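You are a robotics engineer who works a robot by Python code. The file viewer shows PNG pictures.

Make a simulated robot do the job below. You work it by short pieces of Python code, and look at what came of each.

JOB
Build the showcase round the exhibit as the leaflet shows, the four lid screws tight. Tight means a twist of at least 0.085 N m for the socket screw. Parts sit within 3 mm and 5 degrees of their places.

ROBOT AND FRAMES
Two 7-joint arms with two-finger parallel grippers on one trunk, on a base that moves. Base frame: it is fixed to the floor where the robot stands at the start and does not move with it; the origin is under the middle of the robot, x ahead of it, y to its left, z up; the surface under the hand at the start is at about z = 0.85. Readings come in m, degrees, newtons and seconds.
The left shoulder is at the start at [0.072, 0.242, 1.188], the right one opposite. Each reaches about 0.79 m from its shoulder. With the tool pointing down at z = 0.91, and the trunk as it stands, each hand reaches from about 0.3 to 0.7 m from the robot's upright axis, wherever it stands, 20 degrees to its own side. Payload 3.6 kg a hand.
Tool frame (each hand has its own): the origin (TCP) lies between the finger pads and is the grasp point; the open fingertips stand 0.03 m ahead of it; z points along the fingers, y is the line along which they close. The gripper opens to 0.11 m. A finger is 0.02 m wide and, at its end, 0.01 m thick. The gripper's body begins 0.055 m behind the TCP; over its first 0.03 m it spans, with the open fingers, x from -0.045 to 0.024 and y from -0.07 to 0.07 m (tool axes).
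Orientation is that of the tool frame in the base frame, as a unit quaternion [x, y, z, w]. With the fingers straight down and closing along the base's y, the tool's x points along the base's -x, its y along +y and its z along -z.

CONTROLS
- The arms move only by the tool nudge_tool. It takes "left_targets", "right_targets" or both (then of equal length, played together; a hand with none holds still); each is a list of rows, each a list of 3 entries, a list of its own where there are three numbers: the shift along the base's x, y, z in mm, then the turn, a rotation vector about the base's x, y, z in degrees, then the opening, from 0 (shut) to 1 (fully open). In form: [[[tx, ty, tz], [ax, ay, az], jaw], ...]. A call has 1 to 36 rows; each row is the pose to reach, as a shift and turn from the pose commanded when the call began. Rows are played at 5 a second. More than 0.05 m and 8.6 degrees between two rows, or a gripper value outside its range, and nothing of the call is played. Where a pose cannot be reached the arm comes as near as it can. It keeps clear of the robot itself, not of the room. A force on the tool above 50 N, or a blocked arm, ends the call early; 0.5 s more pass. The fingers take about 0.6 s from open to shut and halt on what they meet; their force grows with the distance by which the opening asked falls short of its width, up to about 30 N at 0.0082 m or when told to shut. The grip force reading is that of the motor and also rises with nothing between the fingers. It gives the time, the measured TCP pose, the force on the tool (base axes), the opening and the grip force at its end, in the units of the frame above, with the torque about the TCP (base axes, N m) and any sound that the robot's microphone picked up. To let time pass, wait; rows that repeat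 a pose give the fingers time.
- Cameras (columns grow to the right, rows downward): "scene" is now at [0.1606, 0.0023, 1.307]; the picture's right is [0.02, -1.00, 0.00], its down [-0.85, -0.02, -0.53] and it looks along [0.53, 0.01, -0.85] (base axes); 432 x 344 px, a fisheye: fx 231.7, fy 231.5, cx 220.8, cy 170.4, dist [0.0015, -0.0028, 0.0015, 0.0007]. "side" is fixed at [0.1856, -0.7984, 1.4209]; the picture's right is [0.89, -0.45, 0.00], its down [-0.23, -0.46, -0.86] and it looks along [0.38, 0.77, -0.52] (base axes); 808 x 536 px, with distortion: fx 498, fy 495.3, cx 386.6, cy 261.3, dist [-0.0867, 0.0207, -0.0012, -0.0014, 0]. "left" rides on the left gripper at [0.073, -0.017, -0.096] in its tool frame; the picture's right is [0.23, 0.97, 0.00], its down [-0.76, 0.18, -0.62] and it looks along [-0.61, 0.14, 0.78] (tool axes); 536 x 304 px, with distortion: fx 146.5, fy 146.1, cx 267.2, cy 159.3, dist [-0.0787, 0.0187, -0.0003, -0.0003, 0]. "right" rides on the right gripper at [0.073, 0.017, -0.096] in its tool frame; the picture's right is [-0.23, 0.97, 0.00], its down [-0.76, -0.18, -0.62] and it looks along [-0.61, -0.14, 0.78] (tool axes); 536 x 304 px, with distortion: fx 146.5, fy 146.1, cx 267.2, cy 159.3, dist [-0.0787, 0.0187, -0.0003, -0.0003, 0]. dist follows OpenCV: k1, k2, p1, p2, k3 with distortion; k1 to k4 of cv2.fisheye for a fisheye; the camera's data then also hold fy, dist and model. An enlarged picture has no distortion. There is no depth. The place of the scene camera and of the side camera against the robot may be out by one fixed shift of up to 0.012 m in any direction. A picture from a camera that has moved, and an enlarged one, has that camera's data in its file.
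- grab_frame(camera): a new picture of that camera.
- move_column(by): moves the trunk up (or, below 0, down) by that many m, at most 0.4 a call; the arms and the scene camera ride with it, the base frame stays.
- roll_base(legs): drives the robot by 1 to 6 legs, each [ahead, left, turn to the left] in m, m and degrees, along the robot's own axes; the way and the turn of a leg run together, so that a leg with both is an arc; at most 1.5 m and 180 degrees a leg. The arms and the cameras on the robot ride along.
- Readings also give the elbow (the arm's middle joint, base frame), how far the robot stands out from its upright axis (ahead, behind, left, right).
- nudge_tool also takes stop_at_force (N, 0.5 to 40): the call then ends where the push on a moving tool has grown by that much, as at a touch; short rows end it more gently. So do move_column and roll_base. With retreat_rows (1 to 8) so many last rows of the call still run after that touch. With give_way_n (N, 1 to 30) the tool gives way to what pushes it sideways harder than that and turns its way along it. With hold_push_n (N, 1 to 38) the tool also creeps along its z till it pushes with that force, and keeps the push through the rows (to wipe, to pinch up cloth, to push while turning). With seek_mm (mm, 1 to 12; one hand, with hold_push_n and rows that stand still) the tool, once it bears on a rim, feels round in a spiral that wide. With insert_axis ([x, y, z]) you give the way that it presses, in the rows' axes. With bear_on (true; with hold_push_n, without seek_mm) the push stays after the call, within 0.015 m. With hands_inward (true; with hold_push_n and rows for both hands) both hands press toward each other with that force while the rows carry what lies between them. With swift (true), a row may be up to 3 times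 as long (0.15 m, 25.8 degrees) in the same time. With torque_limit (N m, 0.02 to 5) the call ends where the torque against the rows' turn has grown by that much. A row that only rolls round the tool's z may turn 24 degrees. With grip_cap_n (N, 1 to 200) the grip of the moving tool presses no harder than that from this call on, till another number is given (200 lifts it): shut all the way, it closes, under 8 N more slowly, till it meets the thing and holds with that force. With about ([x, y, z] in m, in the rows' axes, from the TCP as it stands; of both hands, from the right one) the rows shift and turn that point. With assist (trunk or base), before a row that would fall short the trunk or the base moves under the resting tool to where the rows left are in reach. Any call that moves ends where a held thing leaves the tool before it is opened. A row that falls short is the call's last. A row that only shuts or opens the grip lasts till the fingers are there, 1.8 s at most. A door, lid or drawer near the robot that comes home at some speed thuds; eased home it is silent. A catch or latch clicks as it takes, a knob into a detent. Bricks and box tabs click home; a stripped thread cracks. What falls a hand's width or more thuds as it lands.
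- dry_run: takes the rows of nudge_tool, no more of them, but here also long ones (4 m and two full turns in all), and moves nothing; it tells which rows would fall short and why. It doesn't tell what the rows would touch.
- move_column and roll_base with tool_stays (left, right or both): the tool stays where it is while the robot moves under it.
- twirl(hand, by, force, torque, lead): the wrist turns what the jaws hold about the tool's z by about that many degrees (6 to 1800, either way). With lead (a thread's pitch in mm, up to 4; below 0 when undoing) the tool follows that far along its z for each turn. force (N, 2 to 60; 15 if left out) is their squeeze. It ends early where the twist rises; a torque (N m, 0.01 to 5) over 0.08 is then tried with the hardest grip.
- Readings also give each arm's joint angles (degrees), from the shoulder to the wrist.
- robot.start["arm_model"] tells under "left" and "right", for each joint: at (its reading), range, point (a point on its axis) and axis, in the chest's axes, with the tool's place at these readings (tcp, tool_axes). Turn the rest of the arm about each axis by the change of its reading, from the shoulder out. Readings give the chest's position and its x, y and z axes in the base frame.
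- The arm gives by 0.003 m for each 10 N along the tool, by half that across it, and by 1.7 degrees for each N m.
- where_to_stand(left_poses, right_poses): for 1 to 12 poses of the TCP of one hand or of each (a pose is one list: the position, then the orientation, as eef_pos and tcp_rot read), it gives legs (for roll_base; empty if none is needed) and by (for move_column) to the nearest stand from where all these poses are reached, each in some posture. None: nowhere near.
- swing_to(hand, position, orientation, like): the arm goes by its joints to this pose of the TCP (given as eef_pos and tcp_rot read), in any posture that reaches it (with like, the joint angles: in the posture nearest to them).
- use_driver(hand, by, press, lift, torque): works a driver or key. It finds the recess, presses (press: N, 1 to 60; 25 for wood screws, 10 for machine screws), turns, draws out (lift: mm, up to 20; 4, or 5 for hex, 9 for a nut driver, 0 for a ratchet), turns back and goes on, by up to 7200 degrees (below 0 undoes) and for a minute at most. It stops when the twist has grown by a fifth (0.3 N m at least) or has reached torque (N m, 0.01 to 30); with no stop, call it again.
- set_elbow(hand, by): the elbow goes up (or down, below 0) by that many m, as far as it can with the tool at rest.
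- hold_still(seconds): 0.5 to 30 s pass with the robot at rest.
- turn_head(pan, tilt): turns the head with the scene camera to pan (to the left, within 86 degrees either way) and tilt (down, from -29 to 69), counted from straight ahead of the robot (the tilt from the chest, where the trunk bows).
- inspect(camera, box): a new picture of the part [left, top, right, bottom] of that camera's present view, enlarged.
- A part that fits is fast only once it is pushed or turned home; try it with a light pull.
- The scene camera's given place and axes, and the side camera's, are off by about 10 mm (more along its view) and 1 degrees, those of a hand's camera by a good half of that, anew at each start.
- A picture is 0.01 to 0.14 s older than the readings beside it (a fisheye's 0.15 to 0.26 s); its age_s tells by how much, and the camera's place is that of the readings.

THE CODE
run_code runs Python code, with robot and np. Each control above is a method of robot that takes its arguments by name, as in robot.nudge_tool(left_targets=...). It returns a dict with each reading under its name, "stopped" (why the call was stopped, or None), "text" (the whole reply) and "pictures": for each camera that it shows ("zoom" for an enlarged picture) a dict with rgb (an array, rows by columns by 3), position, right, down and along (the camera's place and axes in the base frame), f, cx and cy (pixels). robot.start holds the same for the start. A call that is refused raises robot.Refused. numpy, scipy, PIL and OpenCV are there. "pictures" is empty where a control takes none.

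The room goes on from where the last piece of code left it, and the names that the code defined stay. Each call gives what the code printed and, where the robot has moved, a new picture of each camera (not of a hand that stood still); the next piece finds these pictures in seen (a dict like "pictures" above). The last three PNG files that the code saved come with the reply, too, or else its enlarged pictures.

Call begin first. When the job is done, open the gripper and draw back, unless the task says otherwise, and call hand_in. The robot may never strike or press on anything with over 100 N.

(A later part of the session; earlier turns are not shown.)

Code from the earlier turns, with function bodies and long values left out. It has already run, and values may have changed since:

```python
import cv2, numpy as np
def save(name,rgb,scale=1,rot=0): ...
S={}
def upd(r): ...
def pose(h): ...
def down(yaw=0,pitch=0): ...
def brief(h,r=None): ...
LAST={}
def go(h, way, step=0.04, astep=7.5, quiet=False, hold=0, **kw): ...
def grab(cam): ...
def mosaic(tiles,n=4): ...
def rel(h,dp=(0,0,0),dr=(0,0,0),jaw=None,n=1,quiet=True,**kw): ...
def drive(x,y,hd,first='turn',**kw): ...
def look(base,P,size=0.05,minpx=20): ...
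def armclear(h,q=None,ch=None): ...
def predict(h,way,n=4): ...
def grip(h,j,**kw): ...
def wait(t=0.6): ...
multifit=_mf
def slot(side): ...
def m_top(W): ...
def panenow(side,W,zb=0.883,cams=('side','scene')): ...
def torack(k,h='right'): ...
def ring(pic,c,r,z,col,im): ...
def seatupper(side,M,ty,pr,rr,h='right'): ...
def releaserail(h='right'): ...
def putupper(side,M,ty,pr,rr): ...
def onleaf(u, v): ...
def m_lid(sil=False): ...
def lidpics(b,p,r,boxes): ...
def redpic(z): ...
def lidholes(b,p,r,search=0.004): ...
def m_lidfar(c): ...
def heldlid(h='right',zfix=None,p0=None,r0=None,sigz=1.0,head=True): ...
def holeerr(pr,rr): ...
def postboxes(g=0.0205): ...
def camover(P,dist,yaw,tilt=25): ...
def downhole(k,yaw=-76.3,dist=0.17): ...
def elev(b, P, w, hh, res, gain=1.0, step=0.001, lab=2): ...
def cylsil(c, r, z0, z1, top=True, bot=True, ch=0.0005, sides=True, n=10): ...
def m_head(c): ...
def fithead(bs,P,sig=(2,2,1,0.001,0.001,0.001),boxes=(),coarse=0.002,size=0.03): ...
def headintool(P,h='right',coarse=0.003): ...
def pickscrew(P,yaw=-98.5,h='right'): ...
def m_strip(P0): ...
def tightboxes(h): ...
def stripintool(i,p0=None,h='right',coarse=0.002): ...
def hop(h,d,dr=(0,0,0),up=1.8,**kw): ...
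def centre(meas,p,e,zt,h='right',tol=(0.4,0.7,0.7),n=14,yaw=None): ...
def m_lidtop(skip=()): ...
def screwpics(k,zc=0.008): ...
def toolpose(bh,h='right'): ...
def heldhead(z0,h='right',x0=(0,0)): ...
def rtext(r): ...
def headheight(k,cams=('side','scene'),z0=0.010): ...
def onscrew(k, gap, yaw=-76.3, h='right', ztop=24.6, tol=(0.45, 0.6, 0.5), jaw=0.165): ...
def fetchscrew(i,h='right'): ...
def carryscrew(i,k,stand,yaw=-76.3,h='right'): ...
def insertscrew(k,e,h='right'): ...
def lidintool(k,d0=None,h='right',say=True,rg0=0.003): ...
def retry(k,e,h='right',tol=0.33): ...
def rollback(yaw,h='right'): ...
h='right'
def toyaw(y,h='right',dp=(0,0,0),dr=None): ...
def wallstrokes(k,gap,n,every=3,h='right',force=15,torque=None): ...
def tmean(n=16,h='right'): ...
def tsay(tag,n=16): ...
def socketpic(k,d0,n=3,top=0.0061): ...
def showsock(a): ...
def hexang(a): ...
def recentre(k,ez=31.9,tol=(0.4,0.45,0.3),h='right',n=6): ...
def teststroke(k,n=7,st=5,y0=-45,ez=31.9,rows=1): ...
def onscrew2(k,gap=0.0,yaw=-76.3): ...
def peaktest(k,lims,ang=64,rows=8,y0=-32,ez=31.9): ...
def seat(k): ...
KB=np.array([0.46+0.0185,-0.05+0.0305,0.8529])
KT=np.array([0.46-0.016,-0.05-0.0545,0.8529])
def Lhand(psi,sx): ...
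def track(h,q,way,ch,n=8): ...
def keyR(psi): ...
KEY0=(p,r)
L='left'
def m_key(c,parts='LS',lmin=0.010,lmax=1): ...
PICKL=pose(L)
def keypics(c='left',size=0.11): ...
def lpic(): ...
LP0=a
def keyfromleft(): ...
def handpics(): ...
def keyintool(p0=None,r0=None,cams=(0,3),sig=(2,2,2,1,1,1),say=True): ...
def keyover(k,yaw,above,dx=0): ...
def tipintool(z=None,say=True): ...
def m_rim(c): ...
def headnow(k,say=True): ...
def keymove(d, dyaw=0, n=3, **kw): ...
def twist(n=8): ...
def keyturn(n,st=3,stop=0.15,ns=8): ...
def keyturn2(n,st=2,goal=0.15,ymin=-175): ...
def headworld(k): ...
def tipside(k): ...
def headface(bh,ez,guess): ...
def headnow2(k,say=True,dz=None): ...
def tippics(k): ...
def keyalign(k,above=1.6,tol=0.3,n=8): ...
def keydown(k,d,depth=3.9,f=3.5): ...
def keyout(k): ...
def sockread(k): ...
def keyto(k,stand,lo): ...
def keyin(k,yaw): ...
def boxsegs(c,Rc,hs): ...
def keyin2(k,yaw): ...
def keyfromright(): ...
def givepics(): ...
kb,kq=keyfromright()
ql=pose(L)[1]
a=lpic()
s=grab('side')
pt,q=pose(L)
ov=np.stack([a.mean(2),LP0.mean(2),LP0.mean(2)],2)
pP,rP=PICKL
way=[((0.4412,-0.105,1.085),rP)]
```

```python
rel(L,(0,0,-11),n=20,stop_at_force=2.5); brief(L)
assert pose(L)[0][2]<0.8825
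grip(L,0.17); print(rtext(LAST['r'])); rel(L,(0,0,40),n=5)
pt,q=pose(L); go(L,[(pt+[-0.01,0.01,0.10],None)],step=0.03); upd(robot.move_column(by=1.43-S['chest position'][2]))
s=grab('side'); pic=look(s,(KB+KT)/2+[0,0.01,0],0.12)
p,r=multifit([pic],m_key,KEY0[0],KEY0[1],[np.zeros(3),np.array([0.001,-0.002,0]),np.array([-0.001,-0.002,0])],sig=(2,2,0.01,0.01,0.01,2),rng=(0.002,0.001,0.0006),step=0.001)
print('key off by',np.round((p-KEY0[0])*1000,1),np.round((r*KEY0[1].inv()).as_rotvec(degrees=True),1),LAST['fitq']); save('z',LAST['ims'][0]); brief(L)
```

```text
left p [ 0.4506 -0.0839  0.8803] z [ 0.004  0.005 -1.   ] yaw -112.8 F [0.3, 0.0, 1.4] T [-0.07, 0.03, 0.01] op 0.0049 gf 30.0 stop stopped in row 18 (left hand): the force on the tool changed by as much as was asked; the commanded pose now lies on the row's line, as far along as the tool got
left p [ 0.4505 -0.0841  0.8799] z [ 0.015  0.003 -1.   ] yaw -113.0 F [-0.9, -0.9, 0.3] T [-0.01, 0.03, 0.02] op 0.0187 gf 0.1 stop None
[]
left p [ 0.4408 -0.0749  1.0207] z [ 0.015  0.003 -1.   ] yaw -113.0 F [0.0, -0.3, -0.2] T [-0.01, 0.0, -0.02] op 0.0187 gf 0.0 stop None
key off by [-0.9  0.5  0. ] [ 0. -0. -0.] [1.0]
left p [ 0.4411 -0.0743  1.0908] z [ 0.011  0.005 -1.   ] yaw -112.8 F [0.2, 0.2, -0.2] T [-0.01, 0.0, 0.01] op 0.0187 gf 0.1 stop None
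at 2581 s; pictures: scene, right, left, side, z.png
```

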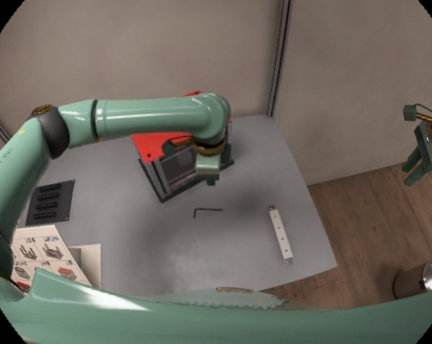

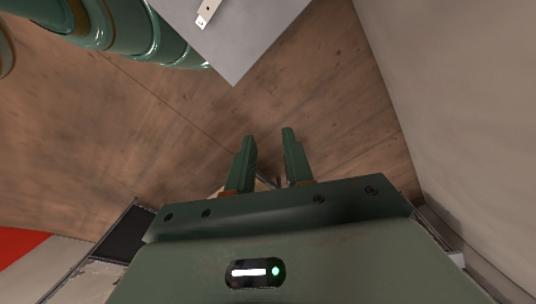

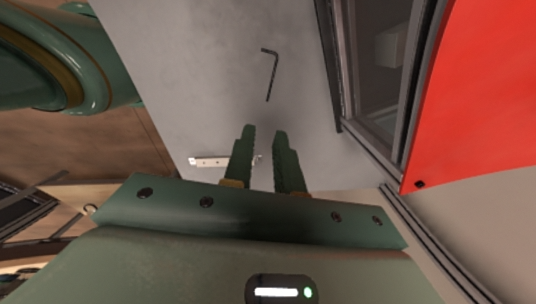

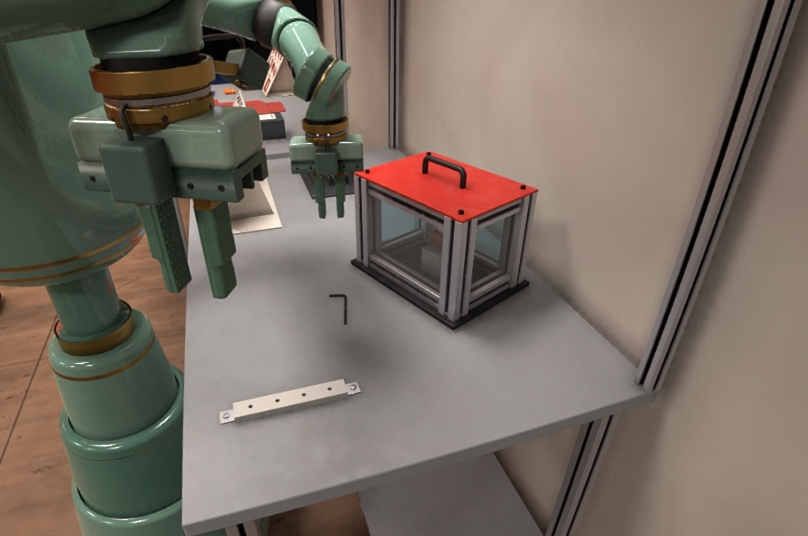

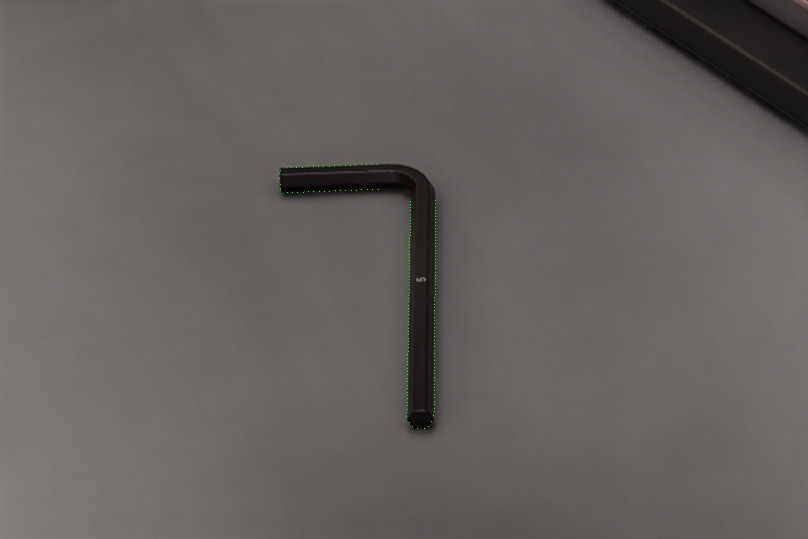

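```python
go(L,[((0.44,-0.04,1.20),None,0.5),((0.47,0.06,1.30),None,1.0)],step=0.03); print(rtext(LAST['r']),armclear(L)); grip(h,1.0)
drive(-0.12,0.05,-25,first='move'); drive(-0.12,0.05,-5); upd(robot.turn_head(pan=0,tilt=38)); brief(h); brief(L)
for k in('NL','FL','NR','FR'): headheight(k,cams=('side',),z0=0.0062)
s=grab('side'); b=grab('scene'); C=np.array([0.684,-0.033,0.97])
save('z',mosaic([cv2.resize(np.clip(look(x,C,0.36)['rgb']*1.35,0,255).astype(np.uint8),(1000,int(1000*x['rgb'].shape[0]/x['rgb'].shape[1])),interpolation=cv2.INTER_CUBIC) for x in (s,b)],2))
```

```text
left p [0.4699 0.0604 1.3011] z [ 0.009  0.001 -1.   ] yaw -112.8 F [0.7, -0.3, 0.5] T [0.0, 0.0, 0.03] op 0.1099 gf 0.0 stop None
[] [('upper', 'leaf0', 0.277), ('fore', 'leaf0', 0.298), ('wrist', 'NL', 0.291)]
right p [ 0.2001 -0.4496  1.2452] z [ 0.002  0.001 -1.   ] yaw -128.6 F [0.1, 0.1, 0.8] T [0.01, -0.01, 0.0] op 0.1099 gf 0.1 stop None
base [-0.1248, 0.0529, -24.7] None
base [-0.1178, 0.0483, -4.7] None
right p [ 0.205  -0.3514  1.2447] z [ 0.003  0.002 -1.   ] yaw -108.6 F [0.2, 0.1, -0.8] T [-0.03, 0.01, -0.01] op 0.1099 gf 0.0 stop None
left p [0.2862 0.2221 1.301 ] z [ 0.009  0.005 -1.   ] yaw -93.2 F [0.4, -0.3, -0.3] T [-0.01, -0.01, 0.01] op 0.1099 gf 0.1 stop None
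NL head top 6.16 above the lid, gap 0.16 [ 0.18 -0.06] [1.0]
FL head top 6.16 above the lid, gap 0.16 [ 0.06 -0.02] [1.0]
NR head top 6.05 above the lid, gap 0.05 [ 0.22 -0.12] [1.0]
FR head top 6.07 above the lid, gap 0.07 [ 0.2  -0.15] [1.0]
at 2593 s; pictures: scene, right, left, side, z.png
```

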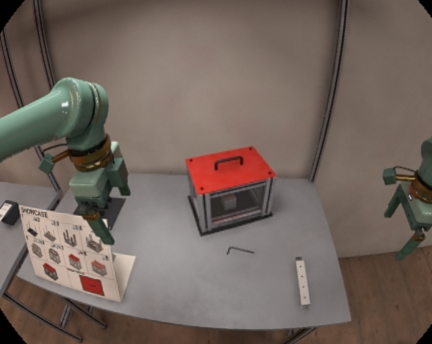

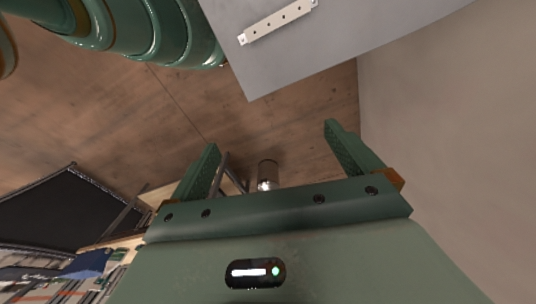

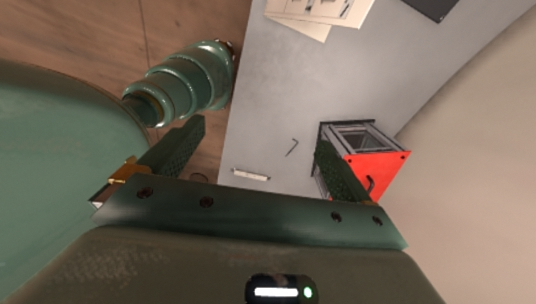

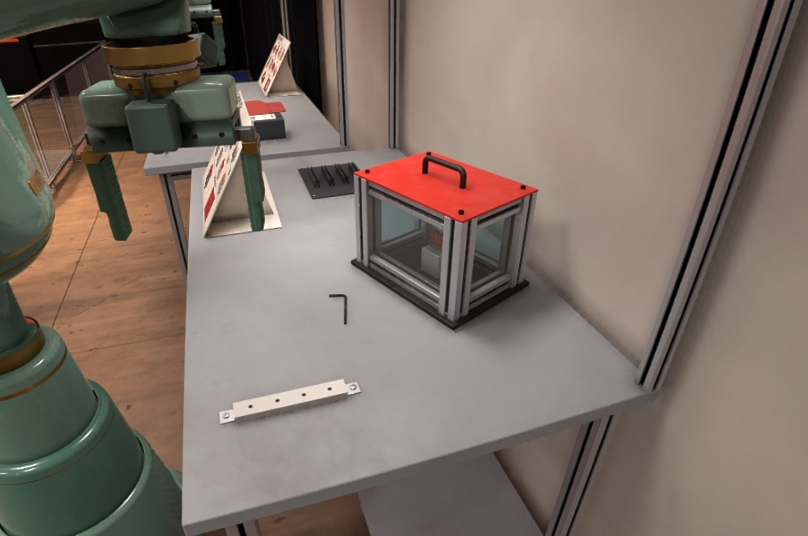

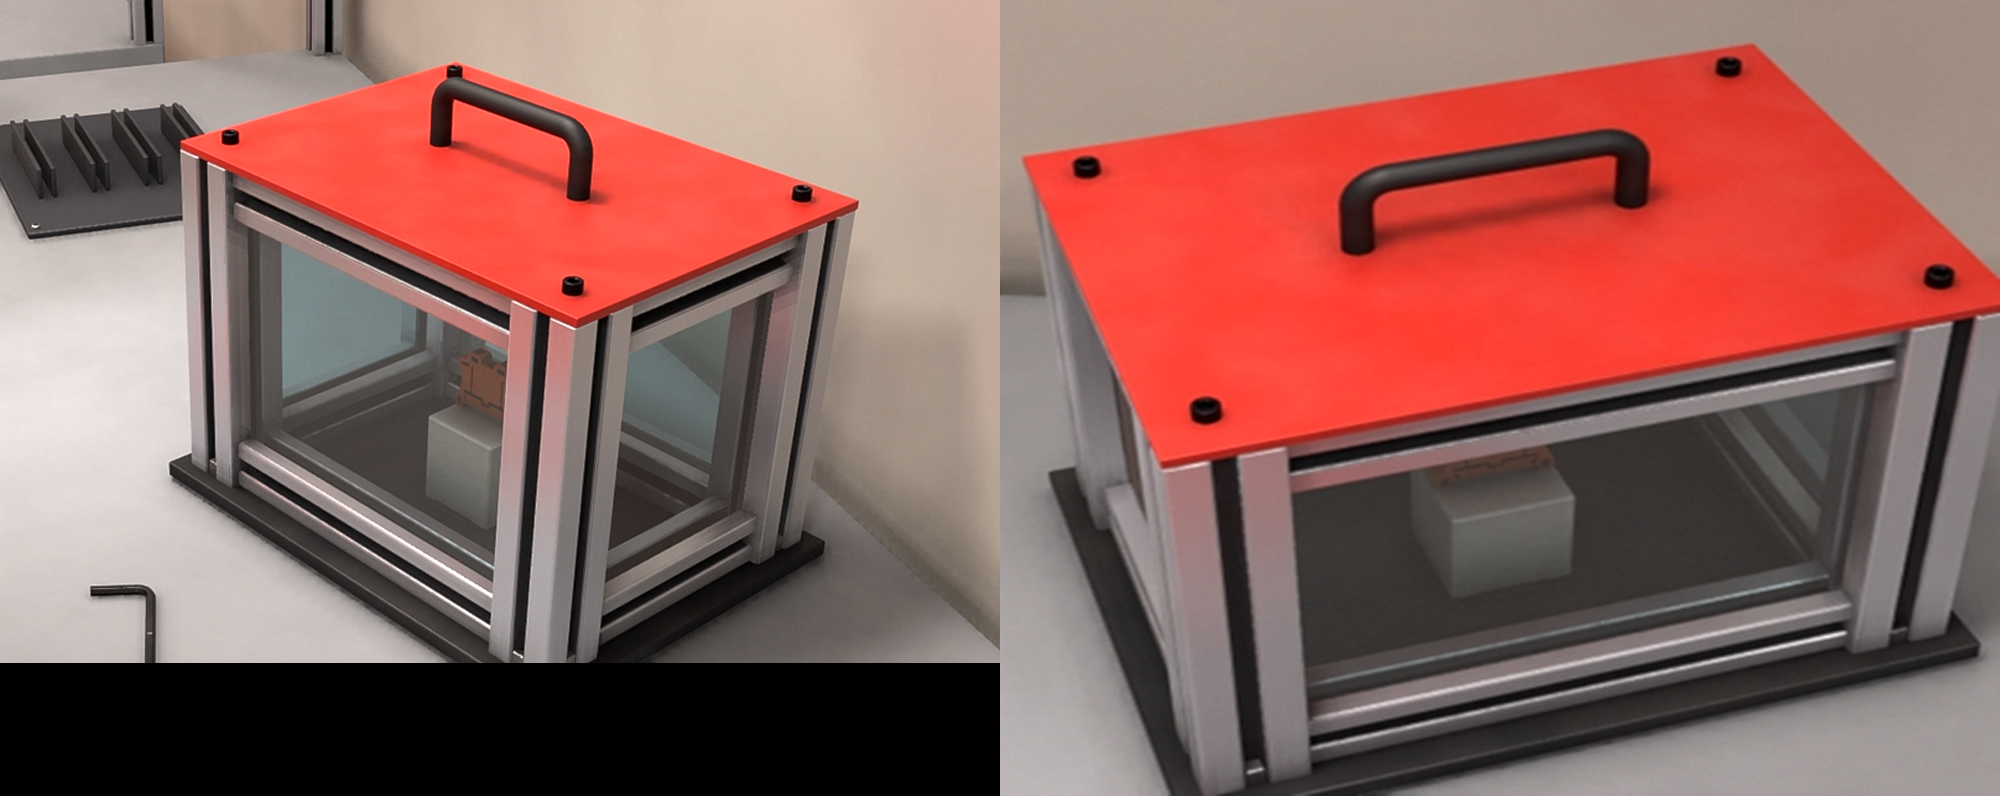

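Request:
hand_in()

```text
Handed in.
```

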